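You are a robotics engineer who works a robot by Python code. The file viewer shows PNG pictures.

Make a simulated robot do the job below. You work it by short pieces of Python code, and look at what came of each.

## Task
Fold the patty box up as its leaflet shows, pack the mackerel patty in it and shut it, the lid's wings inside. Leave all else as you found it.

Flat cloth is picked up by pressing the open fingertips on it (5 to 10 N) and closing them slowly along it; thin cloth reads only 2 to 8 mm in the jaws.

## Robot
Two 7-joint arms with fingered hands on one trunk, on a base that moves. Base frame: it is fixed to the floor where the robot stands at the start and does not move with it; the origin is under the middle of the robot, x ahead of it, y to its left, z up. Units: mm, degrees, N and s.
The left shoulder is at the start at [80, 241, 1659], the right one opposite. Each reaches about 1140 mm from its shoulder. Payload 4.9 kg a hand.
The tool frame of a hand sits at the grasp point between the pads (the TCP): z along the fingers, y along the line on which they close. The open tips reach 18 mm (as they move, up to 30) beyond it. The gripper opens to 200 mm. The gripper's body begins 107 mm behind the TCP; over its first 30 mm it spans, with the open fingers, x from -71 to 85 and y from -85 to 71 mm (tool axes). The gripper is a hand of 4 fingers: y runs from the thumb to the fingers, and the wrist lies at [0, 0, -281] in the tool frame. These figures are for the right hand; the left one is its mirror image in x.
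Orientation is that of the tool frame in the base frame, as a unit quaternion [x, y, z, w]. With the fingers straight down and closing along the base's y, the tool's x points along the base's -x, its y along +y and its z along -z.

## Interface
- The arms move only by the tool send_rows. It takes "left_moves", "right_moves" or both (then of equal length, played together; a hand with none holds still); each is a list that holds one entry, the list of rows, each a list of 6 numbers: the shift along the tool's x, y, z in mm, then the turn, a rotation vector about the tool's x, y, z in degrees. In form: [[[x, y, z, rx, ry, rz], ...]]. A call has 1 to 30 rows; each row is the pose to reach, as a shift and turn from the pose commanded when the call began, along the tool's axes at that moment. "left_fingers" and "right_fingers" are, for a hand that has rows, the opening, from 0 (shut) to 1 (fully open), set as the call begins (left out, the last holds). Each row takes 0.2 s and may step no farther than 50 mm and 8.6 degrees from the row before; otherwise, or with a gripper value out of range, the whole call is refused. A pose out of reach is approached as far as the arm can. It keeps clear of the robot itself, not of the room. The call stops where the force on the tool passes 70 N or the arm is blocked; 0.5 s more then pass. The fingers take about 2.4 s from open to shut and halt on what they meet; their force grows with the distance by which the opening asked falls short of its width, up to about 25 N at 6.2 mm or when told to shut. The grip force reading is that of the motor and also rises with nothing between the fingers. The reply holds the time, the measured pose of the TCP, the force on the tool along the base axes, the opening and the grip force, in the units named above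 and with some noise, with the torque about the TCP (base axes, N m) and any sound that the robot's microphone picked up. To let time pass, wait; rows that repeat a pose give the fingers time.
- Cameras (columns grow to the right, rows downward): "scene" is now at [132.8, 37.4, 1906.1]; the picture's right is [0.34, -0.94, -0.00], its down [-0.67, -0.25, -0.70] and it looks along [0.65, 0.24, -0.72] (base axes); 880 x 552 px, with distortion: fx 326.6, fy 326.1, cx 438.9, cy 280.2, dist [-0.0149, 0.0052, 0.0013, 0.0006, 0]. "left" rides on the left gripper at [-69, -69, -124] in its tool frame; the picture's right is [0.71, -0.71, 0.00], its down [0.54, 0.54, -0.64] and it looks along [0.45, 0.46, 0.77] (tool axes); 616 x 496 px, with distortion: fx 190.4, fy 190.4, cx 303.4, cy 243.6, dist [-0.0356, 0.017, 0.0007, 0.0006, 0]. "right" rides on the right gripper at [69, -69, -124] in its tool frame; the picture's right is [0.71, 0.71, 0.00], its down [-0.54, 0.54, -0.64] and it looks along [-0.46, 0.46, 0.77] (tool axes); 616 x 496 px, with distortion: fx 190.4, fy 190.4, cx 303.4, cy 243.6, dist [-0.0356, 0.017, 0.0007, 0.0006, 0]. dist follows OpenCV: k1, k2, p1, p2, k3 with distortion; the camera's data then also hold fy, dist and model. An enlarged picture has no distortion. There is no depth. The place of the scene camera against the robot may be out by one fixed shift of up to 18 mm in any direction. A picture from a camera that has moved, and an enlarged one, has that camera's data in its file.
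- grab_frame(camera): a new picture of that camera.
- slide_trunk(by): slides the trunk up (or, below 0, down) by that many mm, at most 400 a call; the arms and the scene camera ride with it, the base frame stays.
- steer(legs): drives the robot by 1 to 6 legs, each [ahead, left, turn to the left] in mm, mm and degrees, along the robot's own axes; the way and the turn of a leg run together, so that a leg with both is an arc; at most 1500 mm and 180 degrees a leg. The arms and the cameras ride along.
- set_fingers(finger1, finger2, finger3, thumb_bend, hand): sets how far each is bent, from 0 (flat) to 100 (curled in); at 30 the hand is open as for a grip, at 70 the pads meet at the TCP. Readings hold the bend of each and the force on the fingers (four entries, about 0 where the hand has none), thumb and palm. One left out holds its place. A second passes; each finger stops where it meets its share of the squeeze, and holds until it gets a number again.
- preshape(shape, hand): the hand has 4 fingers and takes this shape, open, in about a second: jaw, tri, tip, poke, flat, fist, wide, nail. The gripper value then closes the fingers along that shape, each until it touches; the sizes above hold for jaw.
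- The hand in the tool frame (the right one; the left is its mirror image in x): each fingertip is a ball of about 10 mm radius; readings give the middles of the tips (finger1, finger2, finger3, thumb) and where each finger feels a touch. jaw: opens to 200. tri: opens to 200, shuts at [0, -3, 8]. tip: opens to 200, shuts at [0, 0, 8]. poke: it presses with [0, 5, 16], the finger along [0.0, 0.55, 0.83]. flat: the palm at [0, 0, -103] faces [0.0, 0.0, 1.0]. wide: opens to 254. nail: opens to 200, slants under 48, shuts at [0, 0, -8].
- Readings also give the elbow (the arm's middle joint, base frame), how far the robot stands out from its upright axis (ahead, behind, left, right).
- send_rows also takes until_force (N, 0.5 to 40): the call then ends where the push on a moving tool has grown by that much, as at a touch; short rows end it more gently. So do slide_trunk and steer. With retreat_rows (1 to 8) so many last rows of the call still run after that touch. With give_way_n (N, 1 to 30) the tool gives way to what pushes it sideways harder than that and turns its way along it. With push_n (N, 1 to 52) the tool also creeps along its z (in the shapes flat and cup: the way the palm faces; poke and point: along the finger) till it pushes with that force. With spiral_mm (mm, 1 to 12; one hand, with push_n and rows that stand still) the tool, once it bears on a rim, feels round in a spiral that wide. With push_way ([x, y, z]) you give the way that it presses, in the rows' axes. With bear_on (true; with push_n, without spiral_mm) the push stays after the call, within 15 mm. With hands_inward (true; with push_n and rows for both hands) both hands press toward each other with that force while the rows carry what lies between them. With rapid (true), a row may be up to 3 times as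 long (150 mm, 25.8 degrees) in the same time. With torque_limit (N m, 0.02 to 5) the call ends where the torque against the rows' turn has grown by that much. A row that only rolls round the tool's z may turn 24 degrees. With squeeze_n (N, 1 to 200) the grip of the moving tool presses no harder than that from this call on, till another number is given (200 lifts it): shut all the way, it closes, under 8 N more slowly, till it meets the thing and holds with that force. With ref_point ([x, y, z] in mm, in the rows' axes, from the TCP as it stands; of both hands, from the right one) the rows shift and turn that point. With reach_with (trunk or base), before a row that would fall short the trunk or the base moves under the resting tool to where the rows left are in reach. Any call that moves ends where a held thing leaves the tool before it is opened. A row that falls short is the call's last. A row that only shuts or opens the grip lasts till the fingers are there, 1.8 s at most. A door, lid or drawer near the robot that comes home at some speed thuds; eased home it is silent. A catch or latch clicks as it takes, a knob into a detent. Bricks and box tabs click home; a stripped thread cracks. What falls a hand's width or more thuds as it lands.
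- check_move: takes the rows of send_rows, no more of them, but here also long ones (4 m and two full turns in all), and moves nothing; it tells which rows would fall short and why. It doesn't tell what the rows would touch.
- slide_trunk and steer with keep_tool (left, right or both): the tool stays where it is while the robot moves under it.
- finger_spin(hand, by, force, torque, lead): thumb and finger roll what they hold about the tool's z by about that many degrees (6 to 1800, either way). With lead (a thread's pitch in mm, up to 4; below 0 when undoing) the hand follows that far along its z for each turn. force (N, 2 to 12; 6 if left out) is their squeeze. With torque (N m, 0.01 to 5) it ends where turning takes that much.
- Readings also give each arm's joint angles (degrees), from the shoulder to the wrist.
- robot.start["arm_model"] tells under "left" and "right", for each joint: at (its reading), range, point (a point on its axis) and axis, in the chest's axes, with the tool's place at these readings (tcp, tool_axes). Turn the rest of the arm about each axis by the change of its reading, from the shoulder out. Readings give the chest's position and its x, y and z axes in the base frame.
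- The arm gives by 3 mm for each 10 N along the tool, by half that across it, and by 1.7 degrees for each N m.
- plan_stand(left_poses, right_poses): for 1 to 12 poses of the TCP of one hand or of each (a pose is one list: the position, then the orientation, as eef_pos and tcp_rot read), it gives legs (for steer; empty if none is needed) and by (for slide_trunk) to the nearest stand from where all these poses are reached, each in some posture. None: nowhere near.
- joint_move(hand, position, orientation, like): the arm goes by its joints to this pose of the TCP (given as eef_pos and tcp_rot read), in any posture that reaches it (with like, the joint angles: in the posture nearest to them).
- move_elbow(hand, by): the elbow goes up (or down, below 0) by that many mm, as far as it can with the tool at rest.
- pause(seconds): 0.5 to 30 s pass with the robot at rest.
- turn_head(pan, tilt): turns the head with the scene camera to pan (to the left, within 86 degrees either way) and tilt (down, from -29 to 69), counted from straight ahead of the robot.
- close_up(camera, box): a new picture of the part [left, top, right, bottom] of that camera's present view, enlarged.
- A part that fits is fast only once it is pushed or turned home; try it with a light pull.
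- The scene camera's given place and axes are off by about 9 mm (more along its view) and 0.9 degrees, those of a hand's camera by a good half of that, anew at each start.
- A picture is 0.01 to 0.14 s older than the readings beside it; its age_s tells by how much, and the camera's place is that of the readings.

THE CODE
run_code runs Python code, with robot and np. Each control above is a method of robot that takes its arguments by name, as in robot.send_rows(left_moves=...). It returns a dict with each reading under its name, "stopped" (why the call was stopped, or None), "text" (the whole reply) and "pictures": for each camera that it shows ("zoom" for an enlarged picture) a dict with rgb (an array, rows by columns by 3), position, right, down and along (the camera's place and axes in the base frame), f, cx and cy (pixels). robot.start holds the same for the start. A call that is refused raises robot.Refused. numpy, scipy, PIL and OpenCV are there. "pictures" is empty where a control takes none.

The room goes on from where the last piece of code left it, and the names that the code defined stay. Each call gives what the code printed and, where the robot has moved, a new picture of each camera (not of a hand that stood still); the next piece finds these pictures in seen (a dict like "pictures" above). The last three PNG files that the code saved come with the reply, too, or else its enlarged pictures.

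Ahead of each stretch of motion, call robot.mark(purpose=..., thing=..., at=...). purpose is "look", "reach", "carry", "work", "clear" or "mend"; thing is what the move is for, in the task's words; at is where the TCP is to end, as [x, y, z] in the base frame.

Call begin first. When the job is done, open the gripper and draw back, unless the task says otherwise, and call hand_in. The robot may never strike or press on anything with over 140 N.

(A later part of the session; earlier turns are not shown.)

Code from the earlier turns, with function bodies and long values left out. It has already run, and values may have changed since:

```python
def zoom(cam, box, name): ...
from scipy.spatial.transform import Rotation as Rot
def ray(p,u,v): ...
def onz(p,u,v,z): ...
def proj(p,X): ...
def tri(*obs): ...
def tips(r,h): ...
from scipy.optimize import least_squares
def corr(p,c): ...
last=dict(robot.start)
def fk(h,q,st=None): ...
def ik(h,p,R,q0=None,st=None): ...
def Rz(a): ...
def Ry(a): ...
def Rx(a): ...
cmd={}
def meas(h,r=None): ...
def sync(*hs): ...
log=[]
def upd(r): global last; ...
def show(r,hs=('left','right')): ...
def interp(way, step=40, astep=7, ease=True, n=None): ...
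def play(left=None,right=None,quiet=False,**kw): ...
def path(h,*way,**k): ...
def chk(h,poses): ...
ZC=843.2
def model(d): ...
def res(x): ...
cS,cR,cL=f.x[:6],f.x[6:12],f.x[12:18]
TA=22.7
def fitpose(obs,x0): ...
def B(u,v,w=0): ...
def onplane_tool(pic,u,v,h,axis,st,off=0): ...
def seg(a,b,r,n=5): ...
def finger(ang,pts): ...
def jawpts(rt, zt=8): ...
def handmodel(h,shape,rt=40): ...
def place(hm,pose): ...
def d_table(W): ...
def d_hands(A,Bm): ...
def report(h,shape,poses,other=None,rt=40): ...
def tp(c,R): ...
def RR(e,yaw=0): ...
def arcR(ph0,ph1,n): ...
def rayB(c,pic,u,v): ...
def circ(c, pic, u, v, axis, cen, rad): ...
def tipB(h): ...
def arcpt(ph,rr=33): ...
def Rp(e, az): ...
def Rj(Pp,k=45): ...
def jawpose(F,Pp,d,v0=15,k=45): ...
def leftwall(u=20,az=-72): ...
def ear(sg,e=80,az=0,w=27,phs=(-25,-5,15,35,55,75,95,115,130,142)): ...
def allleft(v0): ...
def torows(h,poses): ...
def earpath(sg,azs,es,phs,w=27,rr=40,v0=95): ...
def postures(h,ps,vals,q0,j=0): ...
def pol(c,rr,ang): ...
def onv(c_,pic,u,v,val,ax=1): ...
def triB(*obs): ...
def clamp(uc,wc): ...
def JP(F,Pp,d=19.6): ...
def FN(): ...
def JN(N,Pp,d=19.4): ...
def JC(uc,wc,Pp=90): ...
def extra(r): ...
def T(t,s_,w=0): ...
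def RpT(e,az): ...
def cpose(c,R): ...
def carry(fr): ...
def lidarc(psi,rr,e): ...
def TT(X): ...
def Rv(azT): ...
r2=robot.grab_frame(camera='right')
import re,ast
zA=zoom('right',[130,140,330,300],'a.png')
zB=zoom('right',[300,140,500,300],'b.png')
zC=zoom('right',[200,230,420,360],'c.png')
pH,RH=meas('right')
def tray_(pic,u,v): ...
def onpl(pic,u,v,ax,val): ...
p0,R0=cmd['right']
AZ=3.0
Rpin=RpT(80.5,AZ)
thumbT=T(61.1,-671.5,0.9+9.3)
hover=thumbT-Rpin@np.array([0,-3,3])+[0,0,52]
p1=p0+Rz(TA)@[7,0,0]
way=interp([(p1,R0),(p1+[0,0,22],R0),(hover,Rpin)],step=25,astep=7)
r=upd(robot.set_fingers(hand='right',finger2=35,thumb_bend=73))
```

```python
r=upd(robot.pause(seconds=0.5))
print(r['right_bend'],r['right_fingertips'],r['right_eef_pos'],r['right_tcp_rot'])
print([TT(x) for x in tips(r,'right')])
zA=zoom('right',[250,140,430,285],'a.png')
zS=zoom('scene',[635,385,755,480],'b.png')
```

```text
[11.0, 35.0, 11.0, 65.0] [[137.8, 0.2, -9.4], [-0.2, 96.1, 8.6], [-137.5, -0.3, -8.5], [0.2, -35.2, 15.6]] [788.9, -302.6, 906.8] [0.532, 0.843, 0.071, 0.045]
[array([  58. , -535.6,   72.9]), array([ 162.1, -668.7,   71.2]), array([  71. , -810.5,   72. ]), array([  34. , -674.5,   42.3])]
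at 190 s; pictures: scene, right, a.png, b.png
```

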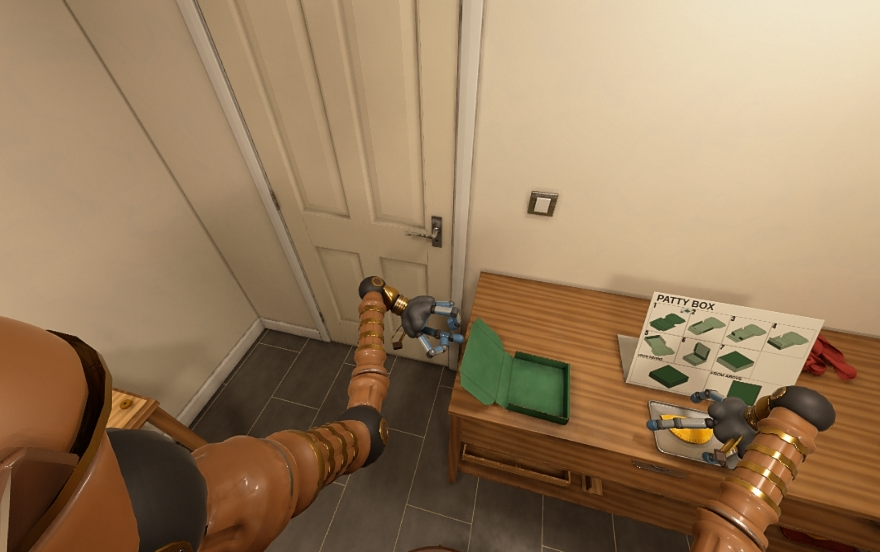

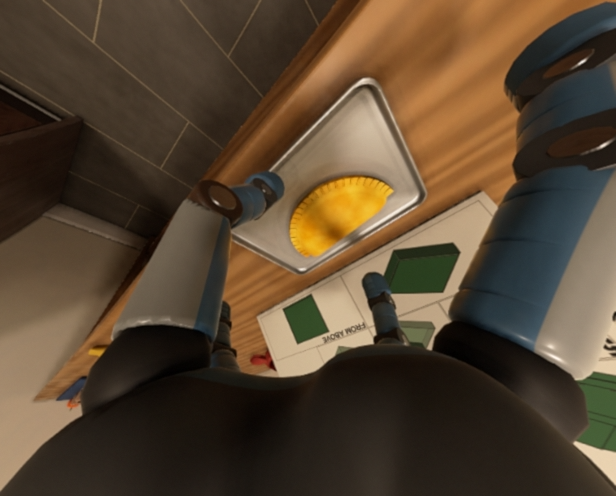

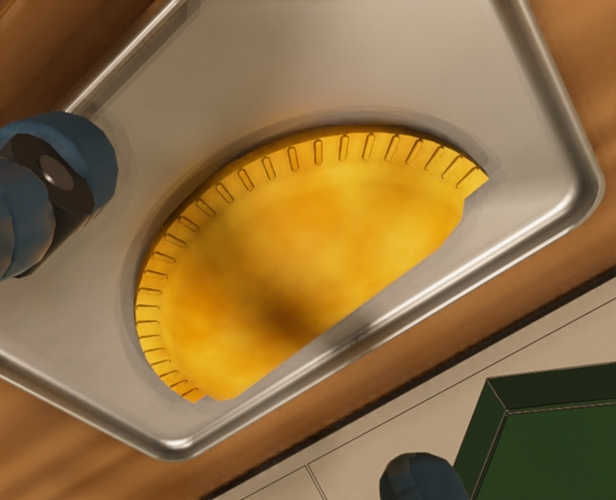

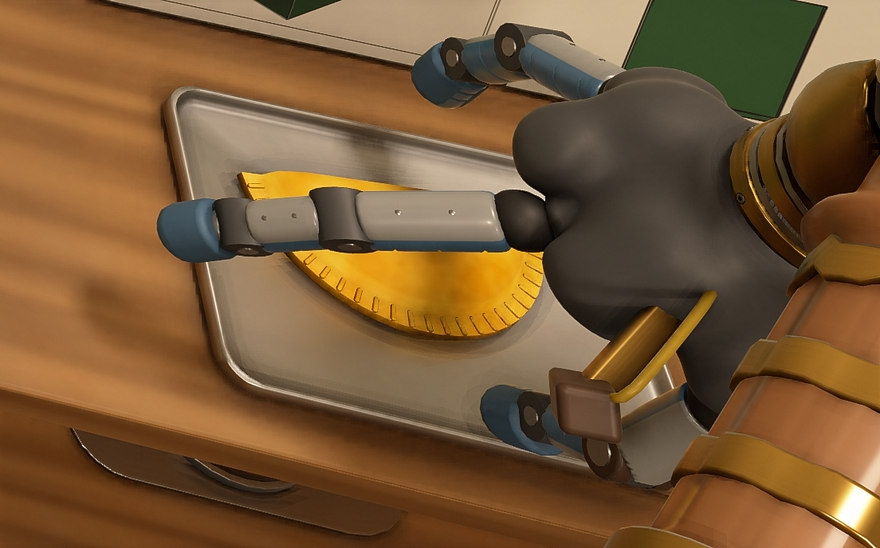

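```python
r=upd(robot.pause(seconds=1.0))
print(r['right_bend'],r['right_fingertips'],r['right_eef_pos'],r['right_tcp_rot'])
print([TT(x) for x in tips(r,'right')])
pts=[(488,176),(440,141),(400,133),(350,134),(300,143),(250,163),(200,196),(165,232),(143,270),(136,315),(147,360),(193,404)]
Pq=np.array([TT(onz(corr(zA,cR),u,v,844.1+6)) for u,v in pts]);print(Pq[:,:2])
f=least_squares(lambda x:np.linalg.norm(Pq[:,:2]-x[:2],axis=1)-x[2],[135,-667,66]);print(f.x,f.fun.round(1))
for u,v in[(238,172),(445,337),(375,318)]: print(TT(onz(corr(zS,cS),u,v,844.1+6)))
zB=zoom('right',[180,140,360,285],'a.png')
```

```text
[11.0, 35.0, 11.0, 73.0] [[137.8, 0.2, -9.4], [-0.2, 96.1, 8.6], [-137.5, -0.3, -8.5], [0.0, -3.8, 3.6]] [788.9, -302.6, 906.8] [0.532, 0.843, 0.071, 0.045]
[array([  58. , -535.6,   72.9]), array([ 162.1, -668.7,   71.2]), array([  71. , -810.5,   72. ]), array([  62.9, -673.3,   59.4])]
[[ 135.6 -595.8]
 [ 112.4 -601.7]
 [ 101.  -609.4]
 [  90.3 -620.3]
 [  81.9 -632.5]
 [  76.3 -647. ]
 [  74.  -664.9]
 [  75.9 -681.5]
 [  81.7 -697.3]
 [  94.6 -713.5]
 [ 114.6 -727.6]
 [ 149.1 -733.9]]
[ 143.43885063 -664.52933589   69.48473271] [-0.3  0.6  0.1 -0.3 -0.1 -0.1 -0.   0.2  0.4 -0.3 -0.1  0.1]
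[ 133.7 -594.9    6.9]
[  72.6 -671.7    6.9]
[  73.9 -642.1    6.9]
at 191 s; pictures: scene, right, a.png
```

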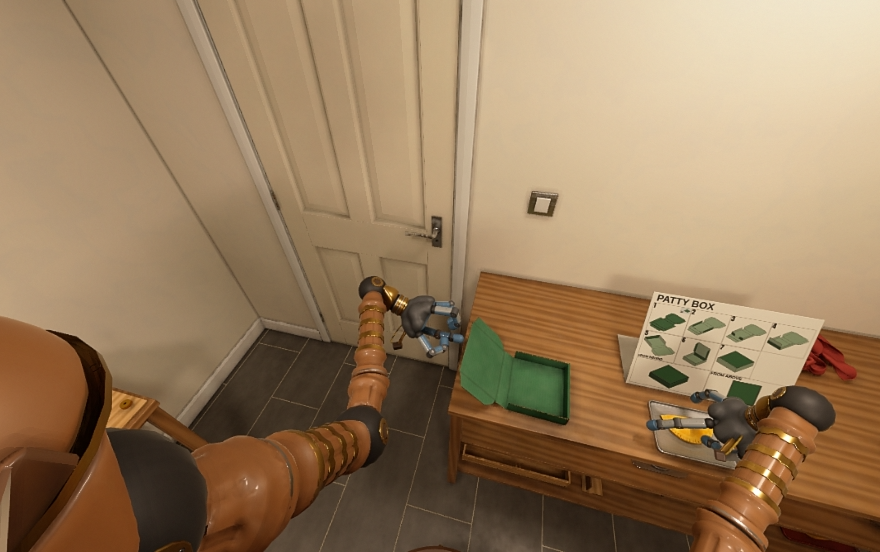

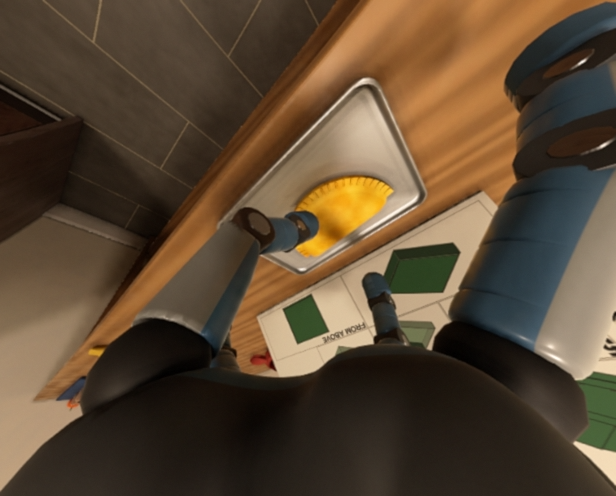

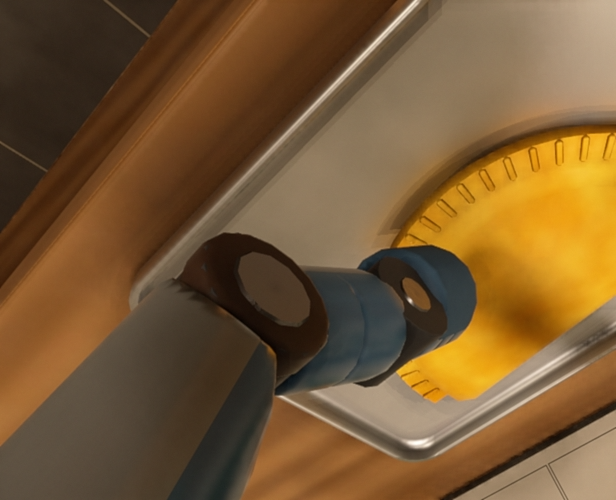

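```python
pH,RH=meas('right')
for off in(11,12,13):
    print(' th PIP',onpl(zB,272,288,0,off),'DIP',onpl(zB,415,293,0,off))
for off in(12,):
    print('old',0)
```

```text
th PIP [ 11.  -45.  -41.9] DIP [ 11.  -14.2 -11.6]
 th PIP [ 12.  -45.4 -43.3] DIP [ 12.  -15.1 -13.6]
 th PIP [ 13.  -45.8 -44.8] DIP [ 13.  -16.  -15.6]
old 0
at 191 s; pictures: none, as the robot has not moved
```

```python
r=upd(robot.set_fingers(hand='right',finger2=40,thumb_bend=78))
print(r['right_bend'],r['right_fingertips'],r['right_eef_pos'],r['right_tcp_rot'])
zB=zoom('right',[200,150,380,295],'a.png')
```

```text
[11.0, 40.0, 11.0, 77.0] [[137.8, 0.2, -9.4], [0.0, 85.9, 8.3], [-137.5, -0.3, -8.5], [-0.3, 6.6, -2.9]] [788.9, -302.6, 906.7] [0.532, 0.843, 0.071, 0.045]
at 192 s; pictures: scene, a.png
```

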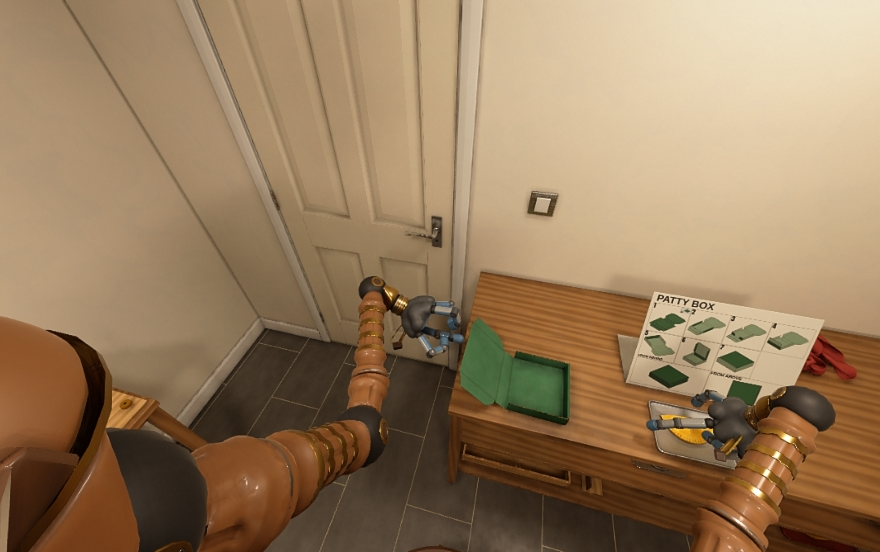

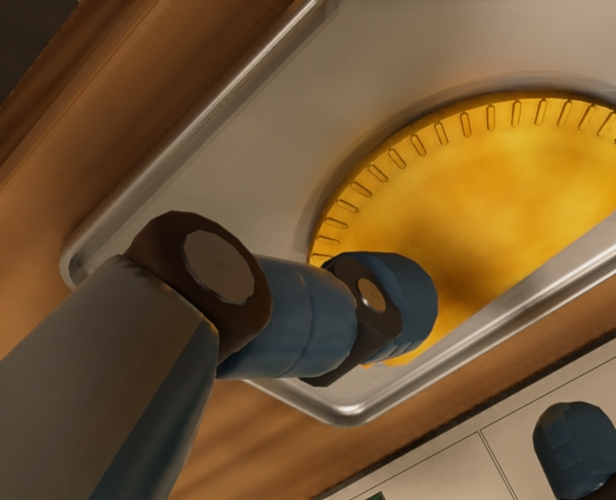

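```python
print(' th PIP',onpl(zB,219,267,0,12),'DIP',onpl(zB,372,294,0,12))
r=upd(robot.set_fingers(hand='right',finger2=34))
print(r['right_bend'],r['right_fingertips'],r['right_eef_pos'],r['right_tcp_rot'])
ft=np.array(r['right_fingertips'])
for tilt in(9,10,11,12):
    Rq=RpT(90-tilt,4.5);d=Rz(-TA)@Rq@(ft[1]-ft[3]);print(tilt,d.round(1),(Rz(-TA)@Rq@(ft[0]-ft[3])).round(1))
```

```text
th PIP [ 12.  -42.2 -43.7] DIP [ 12.   -7.4 -18.8]
[11.0, 35.0, 11.0, 77.0] [[137.8, 0.2, -9.4], [0.1, 97.3, 7.9], [-137.5, -0.3, -8.5], [-0.3, 6.6, -2.9]] [788.9, -302.6, 906.7] [0.532, 0.843, 0.071, 0.045]
9 [91.   7.6  3.5] [-18.2 137.1   5.4]
10 [90.9  7.6  5.1] [-18.2 137.1   5.3]
11 [90.8  7.5  6.7] [-18.3 137.1   5.2]
12 [90.7  7.5  8.3] [-18.4 137.1   5. ]
at 193 s; pictures: scene
```

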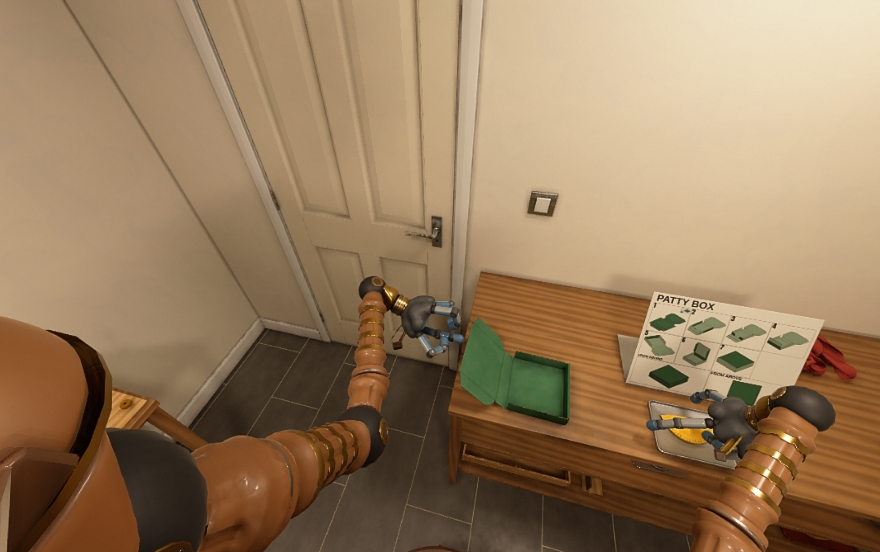

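```python
sync('right')
Rpin=RpT(80.5,4.5)
goal=T(61.2,-671.8,0.9+9.5)-Rpin@ft[3]
way=interp([cmd['right'],(goal+[0,0,24],Rpin),(goal+[0,0,6],Rpin)],step=8,ease=False)+[(goal+[0,0,z_],Rpin) for z_ in(4,2,0.5,-1,-2.5,-4)]
robot.mark(purpose='reach',thing='mackerel patty',at=[float(x) for x in goal])
r=play(right=way,until_force=2.0,squeeze_n=18,quiet=True);show(r,('right',));extra(r)
print(r['right_bend'],r['right_fingertips']);print([TT(x) for x in tips(r,'right')])
zB=zoom('right',[230,150,430,310],'a.png');zS=zoom('scene',[635,385,755,480],'b.png')
```

```text
t 196.4 stopped: stopped in row 13 (right hand): the force on the tool changed by as much as was asked; the commanded pose now lies on the row's line, as far along as the tool got
right [778.3, -303.5, 853.7] F [1.0, 0.7, 5.7] M [0.0, -0.04, -0.03] gap 123.5 ff [0.0, 0.1, 0.0, 0.0, 5.8, 0.0]
  >> right_touch: [-, -, -, [3.1, 4.8, 9.5]]
["stopped in row 13 (right hand): the force on the tool changed by as much as was asked; the commanded pose now lies on the row's line, as far along as the tool got"]
[11.0, 34.0, 11.0, 77.0] [[137.8, 0.2, -9.4], [-0.4, 100.1, 8.4], [-137.5, -0.3, -8.5], [0.1, 4.3, -1.5]]
[array([  44.1, -532.5,   19. ]), array([ 155.7, -662.6,   19.2]), array([  64.6, -807.1,   19.7]), array([  59.9, -669.5,   12.7])]
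at 196 s; pictures: scene, right, a.png, b.png
```

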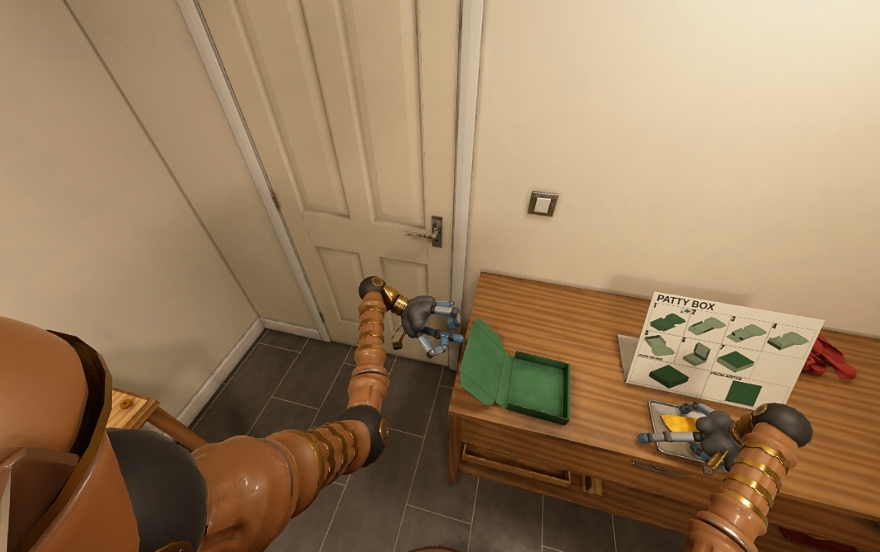

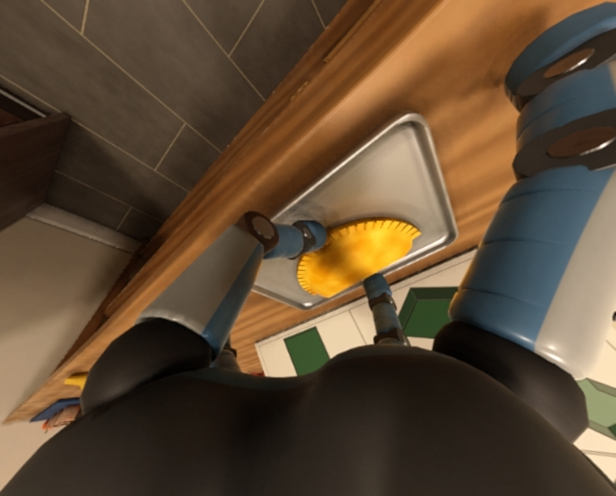

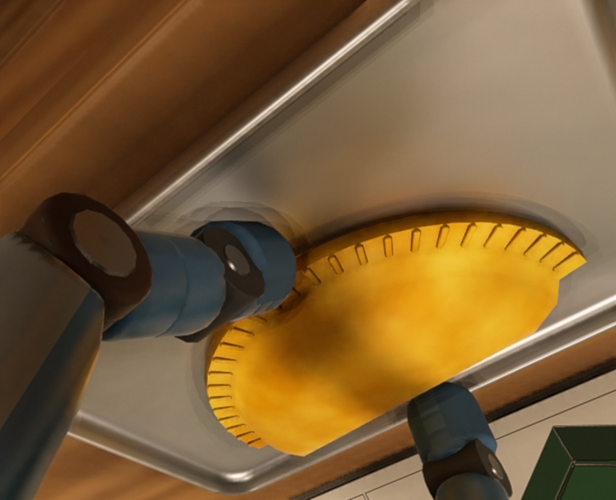

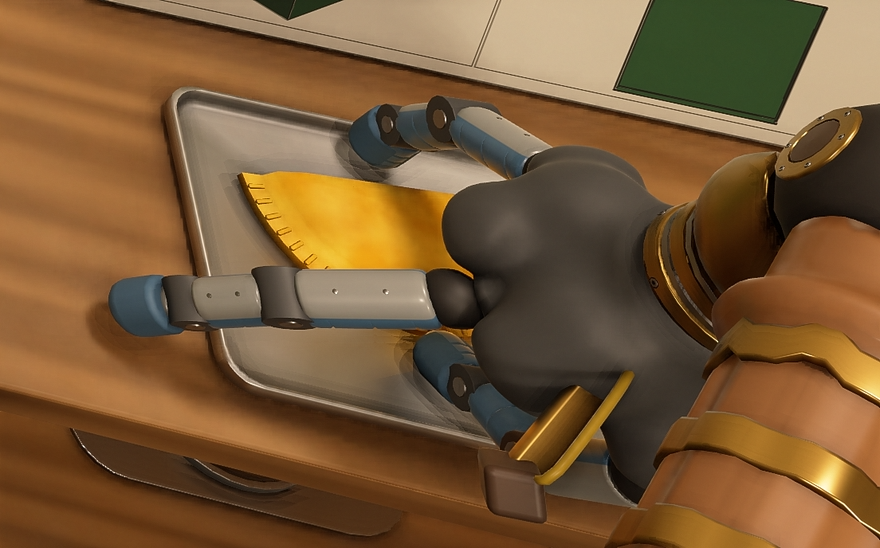

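```python
seen_=set()
for n,tx in enumerate(log):
    d={l.split(':')[0]:l.split(':',1)[1].strip() for l in tx.split('\n') if ':' in l}
    for h in('left','right'):
        if h+'_touch' in d:
            tc=ast.literal_eval(re.sub(r'(?<![\d.])-(?=[,\]])','None',d[h+'_touch']));tp_=np.array(ast.literal_eval(d[h+'_fingertips']));ff=ast.literal_eval(d[h+'_finger forces'])
            Rq=Rot.from_quat(ast.literal_eval(d[h+'_tcp_rot'])).as_matrix();pq=np.array(ast.literal_eval(d[h+'_eef_pos']))
            dirs=np.array([[1 if h=='right' else -1,0,0],[0,1,0],[-1 if h=='right' else 1,0,0],[0,-1,0]])
            for i in range(4):
                if tc[i] is None: continue
                e=np.array(tc[i])-tp_[i]
                if np.linalg.norm(e)>16: continue
                key=(h,i,d[h+'_shape'],round(tp_[i]@dirs[i]/6),tuple(np.round(e/3)))
                if key in seen_: continue
                seen_.add(key)
                lat=np.cross([0,0,1],dirs[i]);dn=Rq.T@[0,0,-1]
                print(n,h[0],i,d[h+'_shape'],'rt %.0f'%(tp_[i]@dirs[i]),'in %.1f lat %.1f z %.1f |%.1f|'%(-e@dirs[i],e@lat,e[2],np.linalg.norm(e)),'F',ff[i if i<3 else 4],'tilt_in %.0f'%np.degrees(np.arctan2(dn@dirs[i],dn[2])),'touch w %.1f centre w %.1f'%((pq+Rq@tc[i])[2]-ZC,(pq+Rq@tp_[i])[2]-ZC))
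```

```text
h w -1.3 centre w 9.9
11 r 3 poke rt -1 in 5.8 lat -0.4 z 6.6 |8.8| F 0.7 tilt_in 50 touch w 37.1 centre w 36.9
12 l 2 jaw rt 38 in -0.7 lat -1.5 z 11.3 |11.4| F 3.4 tilt_in 0 touch w -1.3 centre w 10.0
12 r 3 poke rt 1 in -2.3 lat 0.7 z 11.4 |11.7| F 2.8 tilt_in 50 touch w 19.6 centre w 28.7
13 l 3 jaw rt 41 in -1.5 lat 2.9 z 11.8 |12.2| F 4.2 tilt_in 0 touch w -1.6 centre w 10.2
14 l 1 jaw rt 40 in 1.3 lat -3.3 z 12.9 |13.4| F 9.5 tilt_in -0 touch w -1.7 centre w 11.2
14 l 2 jaw rt 40 in 1.2 lat -3.0 z 11.0 |11.5| F 3.2 tilt_in 0 touch w -1.3 centre w 9.7
15 l 2 jaw rt 40 in 1.1 lat -5.0 z 10.8 |12.0| F 3.0 tilt_in 0 touch w -1.5 centre w 9.3
15 l 3 jaw rt 41 in -0.9 lat 1.5 z 11.3 |11.4| F 7.8 tilt_in 0 touch w -1.5 centre w 9.9
20 r 3 poke rt -10 in -2.4 lat 0.7 z 10.0 |10.3| F 17.9 tilt_in 32 touch w -2.1 centre w 7.6
21 l 3 poke rt -2 in -0.9 lat -4.6 z 12.8 |13.6| F 3.8 tilt_in 45 touch w 20.4 centre w 30.1
29 r 3 poke rt -1 in 0.0 lat 0.0 z 10.2 |10.2| F 16.6 tilt_in 32 touch w -0.7 centre w 7.9
30 r 3 poke rt -1 in 0.9 lat 1.6 z 10.6 |10.8| F 17.2 tilt_in 32 touch w 0.4 centre w 8.9
32 l 3 poke rt 0 in 8.3 lat -0.4 z 4.8 |9.6| F 1.0 tilt_in 32 touch w 67.5 centre w 67.2
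33 l 3 poke rt -4 in -1.4 lat -2.0 z 12.5 |12.7| F 3.8 tilt_in 16 touch w 43.4 centre w 55.8
38 r 3 fingers rt 15 in -1.4 lat -5.5 z 11.1 |12.5| F 1.0 tilt_in 20 touch w -0.8 centre w 10.1
39 r 3 fingers rt 10 in -0.3 lat -2.7 z 12.1 |12.4| F 20.5 tilt_in 20 touch w -2.5 centre w 9.0
40 r 2 fingers rt 97 in 9.4 lat 0.3 z -0.2 |9.4| F 1.7 tilt_in 0 touch w 9.6 centre w 9.5
41 r 3 fingers rt 15 in -1.5 lat -3.2 z 10.6 |11.2| F 12.5 tilt_in 20 touch w -0.2 centre w 10.3
42 r 3 fingers rt 15 in -1.5 lat -3.6 z 11.9 |12.5| F 5.1 tilt_in 20 touch w -1.7 centre w 10.1
43 r 2 fingers rt 103 in -6.1 lat 5.2 z 9.6 |12.5| F 4.2 tilt_in -0 touch w -3.6 centre w 7.2
43 r 3 fingers rt 8 in 1.4 lat 0.0 z 10.9 |11.0| F 6.6 tilt_in 20 touch w -0.5 centre w 9.3
44 r 3 fingers rt 10 in 2.3 lat -1.9 z 10.8 |11.2| F 19.8 tilt_in 20 touch w -1.0 centre w 8.4
45 l 0 jaw rt 28 in 1.8 lat -5.0 z 11.2 |12.4| F 0.9 tilt_in -26 touch w 57.3 centre w 65.1
45 l 1 jaw rt 28 in 2.6 lat 3.7 z 11.2 |12.1| F 1.2 tilt_in -27 touch w 57.8 centre w 66.6
45 r 3 fingers rt 7 in 0.2 lat -2.4 z 12.6 |12.8| F 18.5 tilt_in 19 touch w -2.1 centre w 9.7
46 l 0 jaw rt 29 in 1.2 lat 6.2 z 11.8 |13.4| F 0.8 tilt_in 1 touch w 7.1 centre w 18.8
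46 l 1 jaw rt 28 in 3.0 lat -6.2 z 11.6 |13.5| F 1.1 tilt_in 1 touch w 8.3 centre w 19.8
47 l 0 jaw rt 28 in 3.2 lat 5.0 z 11.1 |12.6| F 1.1 tilt_in 0 touch w 6.5 centre w 17.6
47 l 1 jaw rt 28 in 2.6 lat -6.3 z 9.1 |11.4| F 1.1 tilt_in 0 touch w 7.6 centre w 16.7
48 l 0 jaw rt 13 in 5.9 lat 4.1 z 0.7 |7.2| F 7.0 tilt_in 0 touch w 16.9 centre w 17.5
48 l 1 jaw rt 14 in 5.8 lat -4.5 z 0.5 |7.4| F 7.0 tilt_in 0 touch w 17.7 centre w 18.1
48 l 2 jaw rt 14 in 4.3 lat 4.5 z 0.3 |6.2| F 8.0 tilt_in -0 touch w 17.2 centre w 17.6
48 l 3 jaw rt 16 in 4.8 lat -4.3 z -0.7 |6.5| F 9.0 tilt_in -0 touch w 17.4 centre w 16.8
49 l 0 jaw rt 12 in 4.1 lat 1.4 z -0.2 |4.3| F 16.7 tilt_in 0 touch w 17.0 centre w 16.8
49 l 1 jaw rt 12 in 5.7 lat -3.3 z -0.2 |6.6| F 16.4 tilt_in 0 touch w 17.3 centre w 17.0
49 l 2 jaw rt 12 in 4.8 lat 3.8 z 0.7 |6.2| F 17.2 tilt_in -0 touch w 16.1 centre w 16.8
49 l 3 jaw rt 14 in 4.8 lat -4.2 z -0.6 |6.4| F 23.6 tilt_in -0 touch w 15.5 centre w 15.0
50 l 2 jaw rt 17 in 6.1 lat 6.6 z -0.7 |9.0| F 0.5 tilt_in -0 touch w 20.0 centre w 19.4
50 l 3 jaw rt 20 in 5.8 lat -6.7 z -0.4 |8.9| F 1.1 tilt_in -0 touch w 19.0 centre w 18.7
53 r 3 fingers rt 9 in -0.2 lat -2.6 z 10.3 |10.6| F 17.7 tilt_in 20 touch w -0.5 centre w 9.3
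57 r 0 wide rt 10 in 4.5 lat -2.2 z -0.5 |5.0| F 24.3 tilt_in 15 touch w 22.8 centre w 21.8
57 r 1 wide rt 11 in 5.0 lat 1.8 z -0.1 |5.3| F 26.4 tilt_in -15 touch w 26.1 centre w 26.8
57 r 2 wide rt 12 in 5.3 lat -1.1 z -0.8 |5.5| F 22.1 tilt_in -15 touch w 27.2 centre w 27.5
57 r 3 wide rt 10 in 4.7 lat 2.7 z -0.1 |5.4| F 26.8 tilt_in 15 touch w 22.7 centre w 22.1
58 r 0 wide rt 10 in 4.6 lat -1.1 z -0.3 |4.7| F 34.8 tilt_in 15 touch w 25.7 centre w 24.6
58 r 1 wide rt 11 in 5.4 lat 0.3 z -0.4 |5.4| F 32.4 tilt_in -14 touch w 29.1 centre w 29.9
58 r 2 wide rt 10 in 3.8 lat -0.4 z 0.2 |3.8| F 35.4 tilt_in -15 touch w 29.7 centre w 30.8
58 r 3 wide rt 10 in 4.5 lat 1.3 z -0.6 |4.7| F 35.7 tilt_in 14 touch w 26.4 centre w 25.1
59 r 0 wide rt 10 in 4.3 lat -1.3 z -0.3 |4.5| F 34.3 tilt_in 15 touch w 25.8 centre w 24.8
59 r 1 wide rt 10 in 4.4 lat -1.2 z -0.8 |4.6| F 32.7 tilt_in -15 touch w 28.7 centre w 29.3
59 r 3 wide rt 10 in 4.9 lat 0.8 z -0.2 |5.0| F 35.3 tilt_in 15 touch w 26.5 centre w 25.3
62 l 3 poke rt 1 in -0.2 lat 4.9 z 11.8 |12.8| F 1.2 tilt_in 50 touch w 101.9 centre w 109.6
67 r 1 wide rt 64 in -0.2 lat 0.1 z 12.2 |12.2| F 0.6 tilt_in -0 touch w 1.3 centre w 13.5
68 r 0 wide rt 50 in 5.7 lat 0.7 z 4.9 |7.5| F 1.5 tilt_in -0 touch w 9.6 centre w 14.5
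68 r 1 wide rt 49 in 5.5 lat -6.8 z 1.7 |8.9| F 1.7 tilt_in -0 touch w 12.7 centre w 14.4
68 r 2 wide rt 48 in 5.7 lat 6.6 z 2.4 |9.0| F 0.9 tilt_in 0 touch w 12.4 centre w 14.8
68 r 3 wide rt 52 in 6.6 lat -1.1 z 5.0 |8.4| F 1.2 tilt_in 0 touch w 9.0 centre w 14.0
69 r 1 wide rt 32 in 4.1 lat -5.8 z 10.8 |12.9| F 1.1 tilt_in -0 touch w 22.9 centre w 33.7
69 r 2 wide rt 34 in 2.2 lat 6.6 z 11.5 |13.4| F 1.1 tilt_in -0 touch w 22.9 centre w 34.4
71 r 2 wide rt 62 in 0.1 lat 1.5 z 12.6 |12.7| F 1.8 tilt_in 0 touch w -0.5 centre w 12.1
72 r 0 wide rt 64 in 0.5 lat -1.7 z 11.5 |11.6| F 1.5 tilt_in 0 touch w 0.1 centre w 11.6
72 r 1 wide rt 62 in -1.2 lat -2.7 z 12.1 |12.5| F 0.6 tilt_in -0 touch w -0.9 centre w 11.2
72 r 2 wide rt 64 in 1.4 lat 1.5 z 11.6 |11.8| F 1.0 tilt_in -0 touch w 0.1 centre w 11.7
73 r 0 wide rt 46 in 1.6 lat 5.1 z 11.2 |12.4| F 15.4 tilt_in -0 touch w 6.9 centre w 18.2
73 r 1 wide rt 42 in 5.0 lat -4.6 z 4.3 |8.0| F 12.7 tilt_in 0 touch w 13.6 centre w 17.8
73 r 2 wide rt 42 in 3.4 lat 5.4 z 5.0 |8.1| F 11.0 tilt_in 0 touch w 13.0 centre w 17.9
73 r 3 wide rt 46 in 1.3 lat -2.4 z 7.7 |8.2| F 14.1 tilt_in -0 touch w 10.6 centre w 18.3
74 r 0 wide rt 45 in 0.6 lat 4.8 z 10.9 |11.9| F 13.2 tilt_in 0 touch w 14.2 centre w 25.1
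74 r 1 wide rt 36 in 3.9 lat -4.5 z 7.3 |9.4| F 10.0 tilt_in 0 touch w 20.8 centre w 28.1
74 r 2 wide rt 36 in 4.6 lat 4.7 z 10.2 |12.1| F 9.1 tilt_in -0 touch w 19.4 centre w 29.5
74 r 3 wide rt 39 in -0.1 lat -5.0 z 9.5 |10.7| F 8.3 tilt_in -0 touch w 19.5 centre w 29.0
76 r 0 wide rt 62 in -0.7 lat -3.4 z 10.7 |11.2| F 5.2 tilt_in 0 touch w 2.0 centre w 12.7
76 r 3 wide rt 63 in -3.5 lat 3.2 z 10.8 |11.8| F 0.3 tilt_in 1 touch w 2.0 centre w 12.8
77 r 0 wide rt 49 in 2.2 lat -2.9 z 9.7 |10.4| F 6.0 tilt_in 0 touch w 3.8 centre w 13.5
77 r 2 wide rt 53 in 7.6 lat 6.7 z 2.7 |10.5| F 0.4 tilt_in -0 touch w 12.1 centre w 14.9
77 r 3 wide rt 54 in 2.9 lat 1.0 z 6.5 |7.2| F 1.0 tilt_in 1 touch w 6.6 centre w 13.1
78 r 0 wide rt 49 in 7.3 lat -1.7 z 4.9 |9.0| F 4.2 tilt_in 0 touch w 8.3 centre w 13.2
78 r 3 wide rt 52 in -0.7 lat -1.7 z 7.0 |7.2| F 9.2 tilt_in 1 touch w 5.5 centre w 12.5
79 r 3 wide rt 52 in -1.0 lat -0.5 z 7.6 |7.7| F 9.7 tilt_in 1 touch w 4.9 centre w 12.5
80 r 0 wide rt 35 in 2.3 lat 6.0 z 11.1 |12.8| F 1.2 tilt_in 0 touch w 14.2 centre w 25.2
80 r 1 wide rt 37 in 5.2 lat -5.7 z 4.4 |8.9| F 0.6 tilt_in -1 touch w 20.9 centre w 25.4
80 r 2 wide rt 40 in 5.0 lat 5.3 z 3.5 |8.1| F 0.8 tilt_in -0 touch w 21.0 centre w 24.6
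80 r 3 wide rt 45 in 4.4 lat -2.2 z 6.2 |7.9| F 0.9 tilt_in 1 touch w 15.1 centre w 21.2
82 r 0 wide rt 50 in 3.8 lat 2.1 z 8.0 |9.1| F 1.9 tilt_in -0 touch w 7.9 centre w 15.9
82 r 2 wide rt 47 in 6.2 lat 6.6 z 1.0 |9.1| F 0.5 tilt_in 0 touch w 14.7 centre w 15.7
83 r 0 wide rt 52 in 4.7 lat 1.4 z 8.7 |10.0| F 1.3 tilt_in -0 touch w 8.2 centre w 16.9
83 r 3 wide rt 51 in 5.0 lat 0.3 z 7.8 |9.3| F 2.4 tilt_in -0 touch w 7.7 centre w 15.5
90 r 3 fingers rt -4 in 0.5 lat 3.0 z 11.0 |11.4| F 5.8 tilt_in 10 touch w 1.9 centre w 12.7
at 196 s; pictures: none, as the robot has not moved
```

```python
sync('right');p0,R0=cmd['right'];ft=np.array(last['right_fingertips'])
th=p0+R0@ft[3]
R1=Rot.from_rotvec(np.radians(-2.5)*(Rz(TA+4.5)@[0,-1,0])).as_matrix()@R0
p1=th-R1@ft[3]
print(TT(p1+R1@ft[1]),TT(p0+R0@ft[1]))
assert (p1+R1@ft[1])[2]<(p0+R0@ft[1])[2]
r=play(right=path('right',(p1,R1),astep=1.3),quiet=True);show(r,('right',));print([TT(x) for x in tips(r,'right')])
r=upd(robot.set_fingers(hand='right',finger2=50));show(r,('right',));extra(r)
print(r['right_bend'],r['right_fingertips'],r['right_gripper_force']);print([TT(x) for x in tips(r,'right')])
```

```text
[ 155.9 -662.6   15. ] [ 155.7 -662.6   19.2]
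t 197.3 stopped: None
right [777.1, -303.5, 852.8] F [1.1, 0.6, 2.9] M [0.03, -0.06, 0.03] gap 123.5 ff [0.0, 0.0, 0.0, 0.0, 2.9, 0.1]
  >> right_touch: [-, -, -, [-1.3, 6.2, 9.1]]
[array([  43.7, -532.1,   19.4]), array([ 154.9, -662.5,   14. ]), array([  63.5, -806.7,   17.6]), array([  59. , -669.2,   12.1])]
t 198.6 stopped: None
right [776.8, -304.2, 853.4] F [1.5, 0.8, 4.4] M [0.11, -0.25, 0.0] gap 123.2 ff [0.0, 3.4, 0.1, 0.0, 1.8, 0.1]
  >> right_touch: [-, [-2.7, 84.3, 20.1], -, [-0.8, 2.3, 9.5]]
[]
[11.0, 40.0, 11.0, 67.0] [[137.8, 0.2, -9.4], [0.3, 84.0, 11.2], [-137.5, -0.3, -8.5], [0.0, 0.8, -0.7]] 2.5
[array([  42.8, -532.6,   19.8]), array([ 138.7, -663.2,   10.2]), array([  63.3, -807.2,   18.4]), array([  55. , -669.9,   11. ])]
at 199 s; pictures: scene
```

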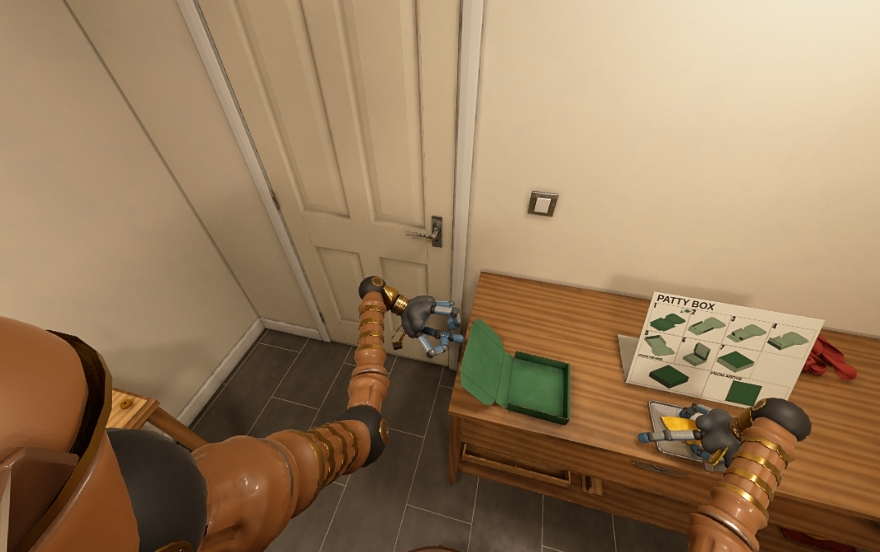

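```python
r=upd(robot.pause(seconds=1.0));show(r,('right',));extra(r)
print(r['right_bend'],r['right_fingertips'],r['right_gripper_force']);print([TT(x) for x in tips(r,'right')])
zB=zoom('right',[230,150,430,310],'a.png');zS=zoom('scene',[635,385,755,480],'b.png')
```

```text
t 199.6 stopped: None
right [777.5, -302.6, 855.3] F [-0.5, -0.6, 6.3] M [0.06, -0.07, 0.01] gap 123.5 ff [0.1, 3.9, 0.1, 0.0, 6.9, 0.0]
  >> right_touch: [-, [-0.6, 79.3, 13.8], -, [-1.3, 5.6, 8.0]]
[]
[11.0, 40.0, 11.0, 75.0] [[137.8, 0.2, -9.4], [1.6, 83.5, 11.4], [-137.5, -0.3, -8.5], [0.3, 3.1, -0.5]] 5.3
[array([  44.3, -531.4,   21.6]), array([ 139.5, -660.9,   11.5]), array([  64.4, -806. ,   20.3]), array([  58.5, -668.2,   13. ])]
at 200 s; pictures: scene, a.png, b.png
```

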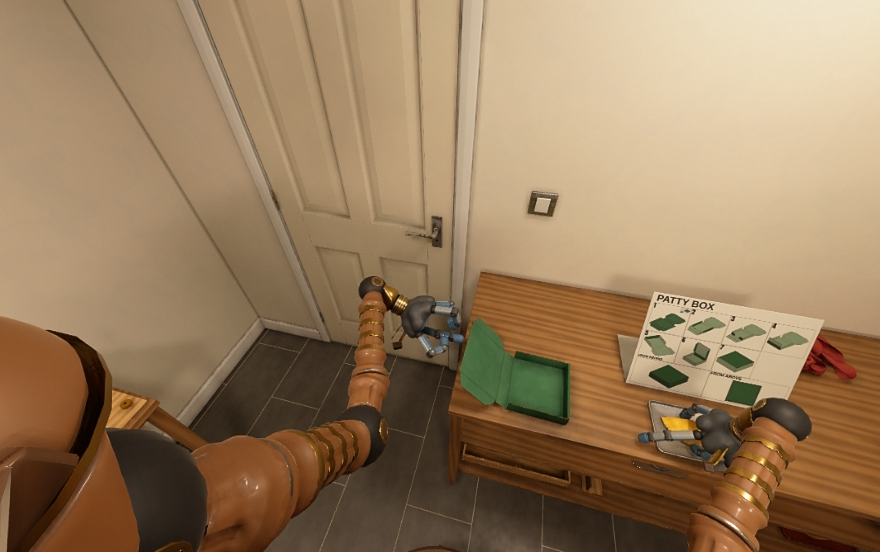

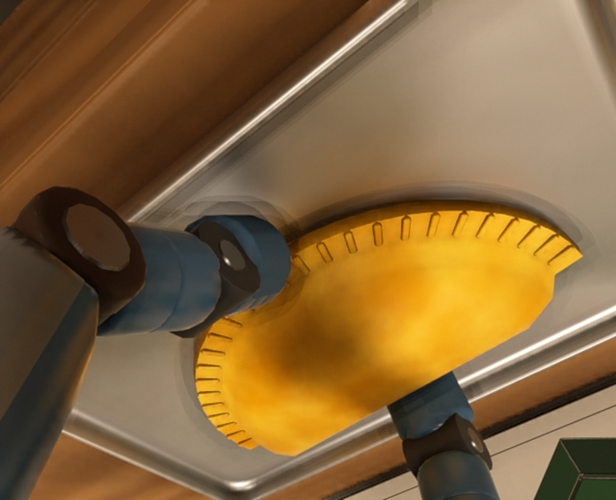

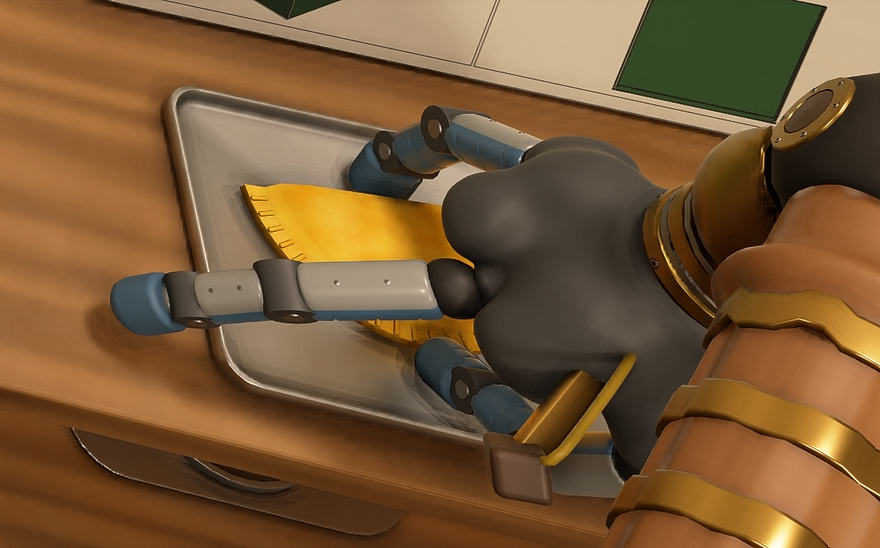

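```python
pc,Rc=cmd['right']
robot.mark(purpose='carry',thing='mackerel patty',at=[float(x) for x in B(75,0,15)])
r=play(right=[(pc,Rc),(pc,Rc),(pc+[0,0,1],Rc),(pc+[0,0,2],Rc),(pc+[0,0,3],Rc)],squeeze_n=200,quiet=True);show(r,('right',));extra(r)
print(r['right_bend'],r['right_fingertips'],r['right_gripper_force']);print([TT(x) for x in tips(r,'right')])
```

```text
t 200.8 stopped: None
right [777.1, -303.2, 855.3] F [0.4, 0.5, 1.8] M [-0.02, 0.02, -0.02] gap 123.5 ff [0.0, 2.2, 0.0, 0.0, 3.2, 0.0]
  >> right_touch: [-, [1.0, 75.5, 12.3], -, [-0.4, 6.2, 7.4]]
[]
[11.0, 40.0, 11.0, 75.0] [[137.8, 0.2, -9.4], [1.6, 83.5, 11.4], [-137.5, -0.3, -8.5], [0.6, 2.5, -0.3]] 2.7
[array([  43.7, -531.8,   21.7]), array([ 138.9, -661.3,   11.3]), array([  63.8, -806.4,   20.2]), array([  57.3, -668.4,   12.7])]
at 201 s; pictures: scene
```

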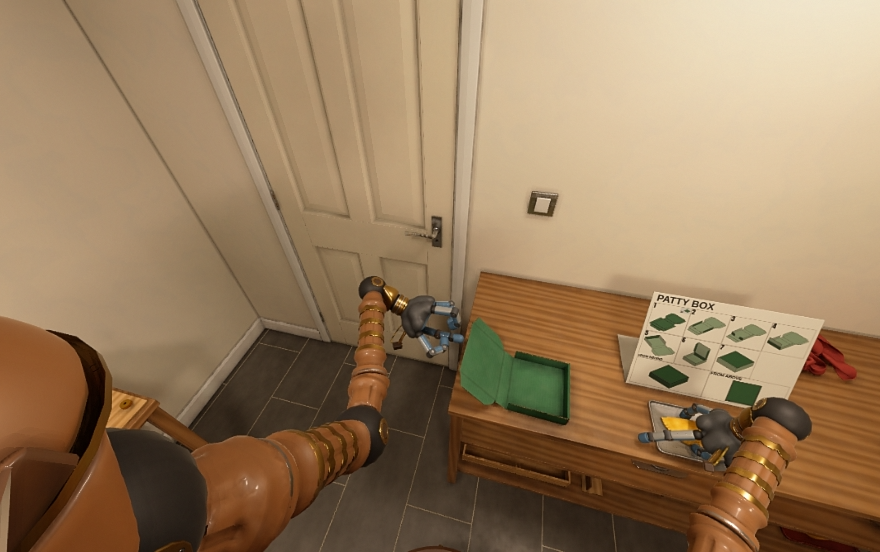

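```python
r=upd(robot.set_fingers(hand='right',finger2=58));show(r,('right',));extra(r)
print(r['right_bend'],r['right_fingertips'],r['right_gripper_force']);print([TT(x) for x in tips(r,'right')])
```

```text
t 201.6 stopped: None
right [776.8, -303.7, 856.7] F [0.1, 0.5, 3.3] M [0.04, 0.01, -0.02] gap 123.6 ff [0.0, 5.3, 0.1, 0.0, 7.1, 0.1]
  >> right_touch: [-, [-0.2, 73.1, 12.2], -, [0.2, 4.4, 6.7]]
[]
[11.0, 41.0, 11.0, 74.0] [[137.8, 0.2, -9.4], [0.2, 81.0, 12.0], [-137.5, -0.3, -8.5], [0.0, 0.9, 0.3]] 6.0
[array([  42.9, -532.2,   23.1]), array([ 136.1, -663. ,   11.7]), array([  63.7, -806.7,   21.7]), array([  55.4, -669.4,   13.3])]
at 202 s; pictures: scene
```

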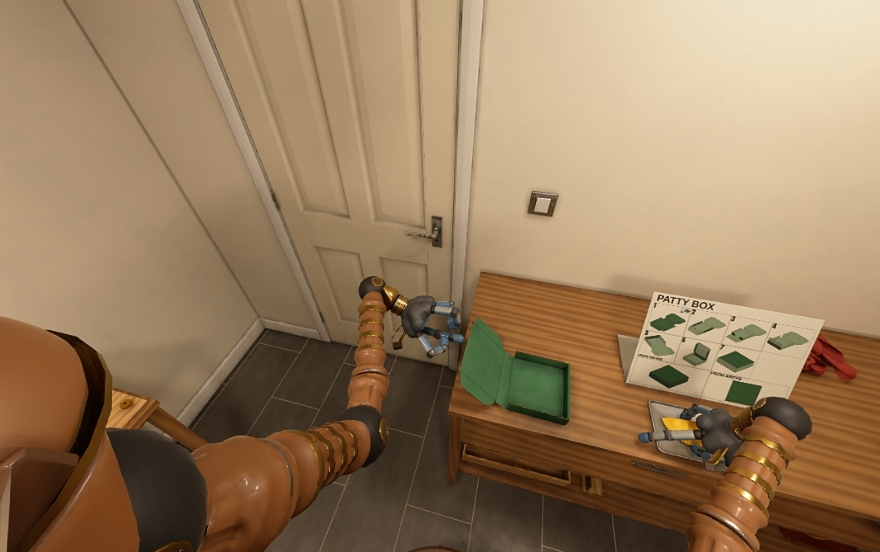

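```python
pc,Rc=cmd['right']
r=play(right=[(pc+[0,0,z_],Rc) for z_ in(2,4,7,10,13)],quiet=True);show(r,('right',));extra(r)
print(r['right_bend'],r['right_fingertips'],r['right_gripper_force']);print([TT(x) for x in tips(r,'right')])
zB=zoom('right',[230,150,430,310],'a.png');zS=zoom('scene',[635,385,755,480],'b.png')
```

```text
t 203.4 stopped: stopped in row 5 (right hand): the held thing left the tool; the commanded pose is now the measured one
right [776.5, -303.2, 865.9] F [-0.2, -0.2, 1.9] M [0.03, -0.02, -0.02] gap 123.6 ff [0.0, 2.0, 0.1, 0.0, 1.7, 0.0]
  >> right_touch: [-, [1.4, 57.8, 10.8], -, [-5.9, 2.0, 12.4]]
['stopped in row 5 (right hand): the held thing left the tool; the commanded pose is now the measured one']
[11.0, 47.0, 11.0, 75.0] [[137.8, 0.2, -9.4], [1.4, 68.2, 11.5], [-137.5, -0.3, -8.5], [0.0, 0.9, 0.3]] 1.8
[array([  42.8, -531.6,   32.3]), array([ 123.2, -662.2,   19.8]), array([  63.6, -806.1,   30.9]), array([  55.3, -668.8,   22.5])]
at 203 s; pictures: scene, right, a.png, b.png
```

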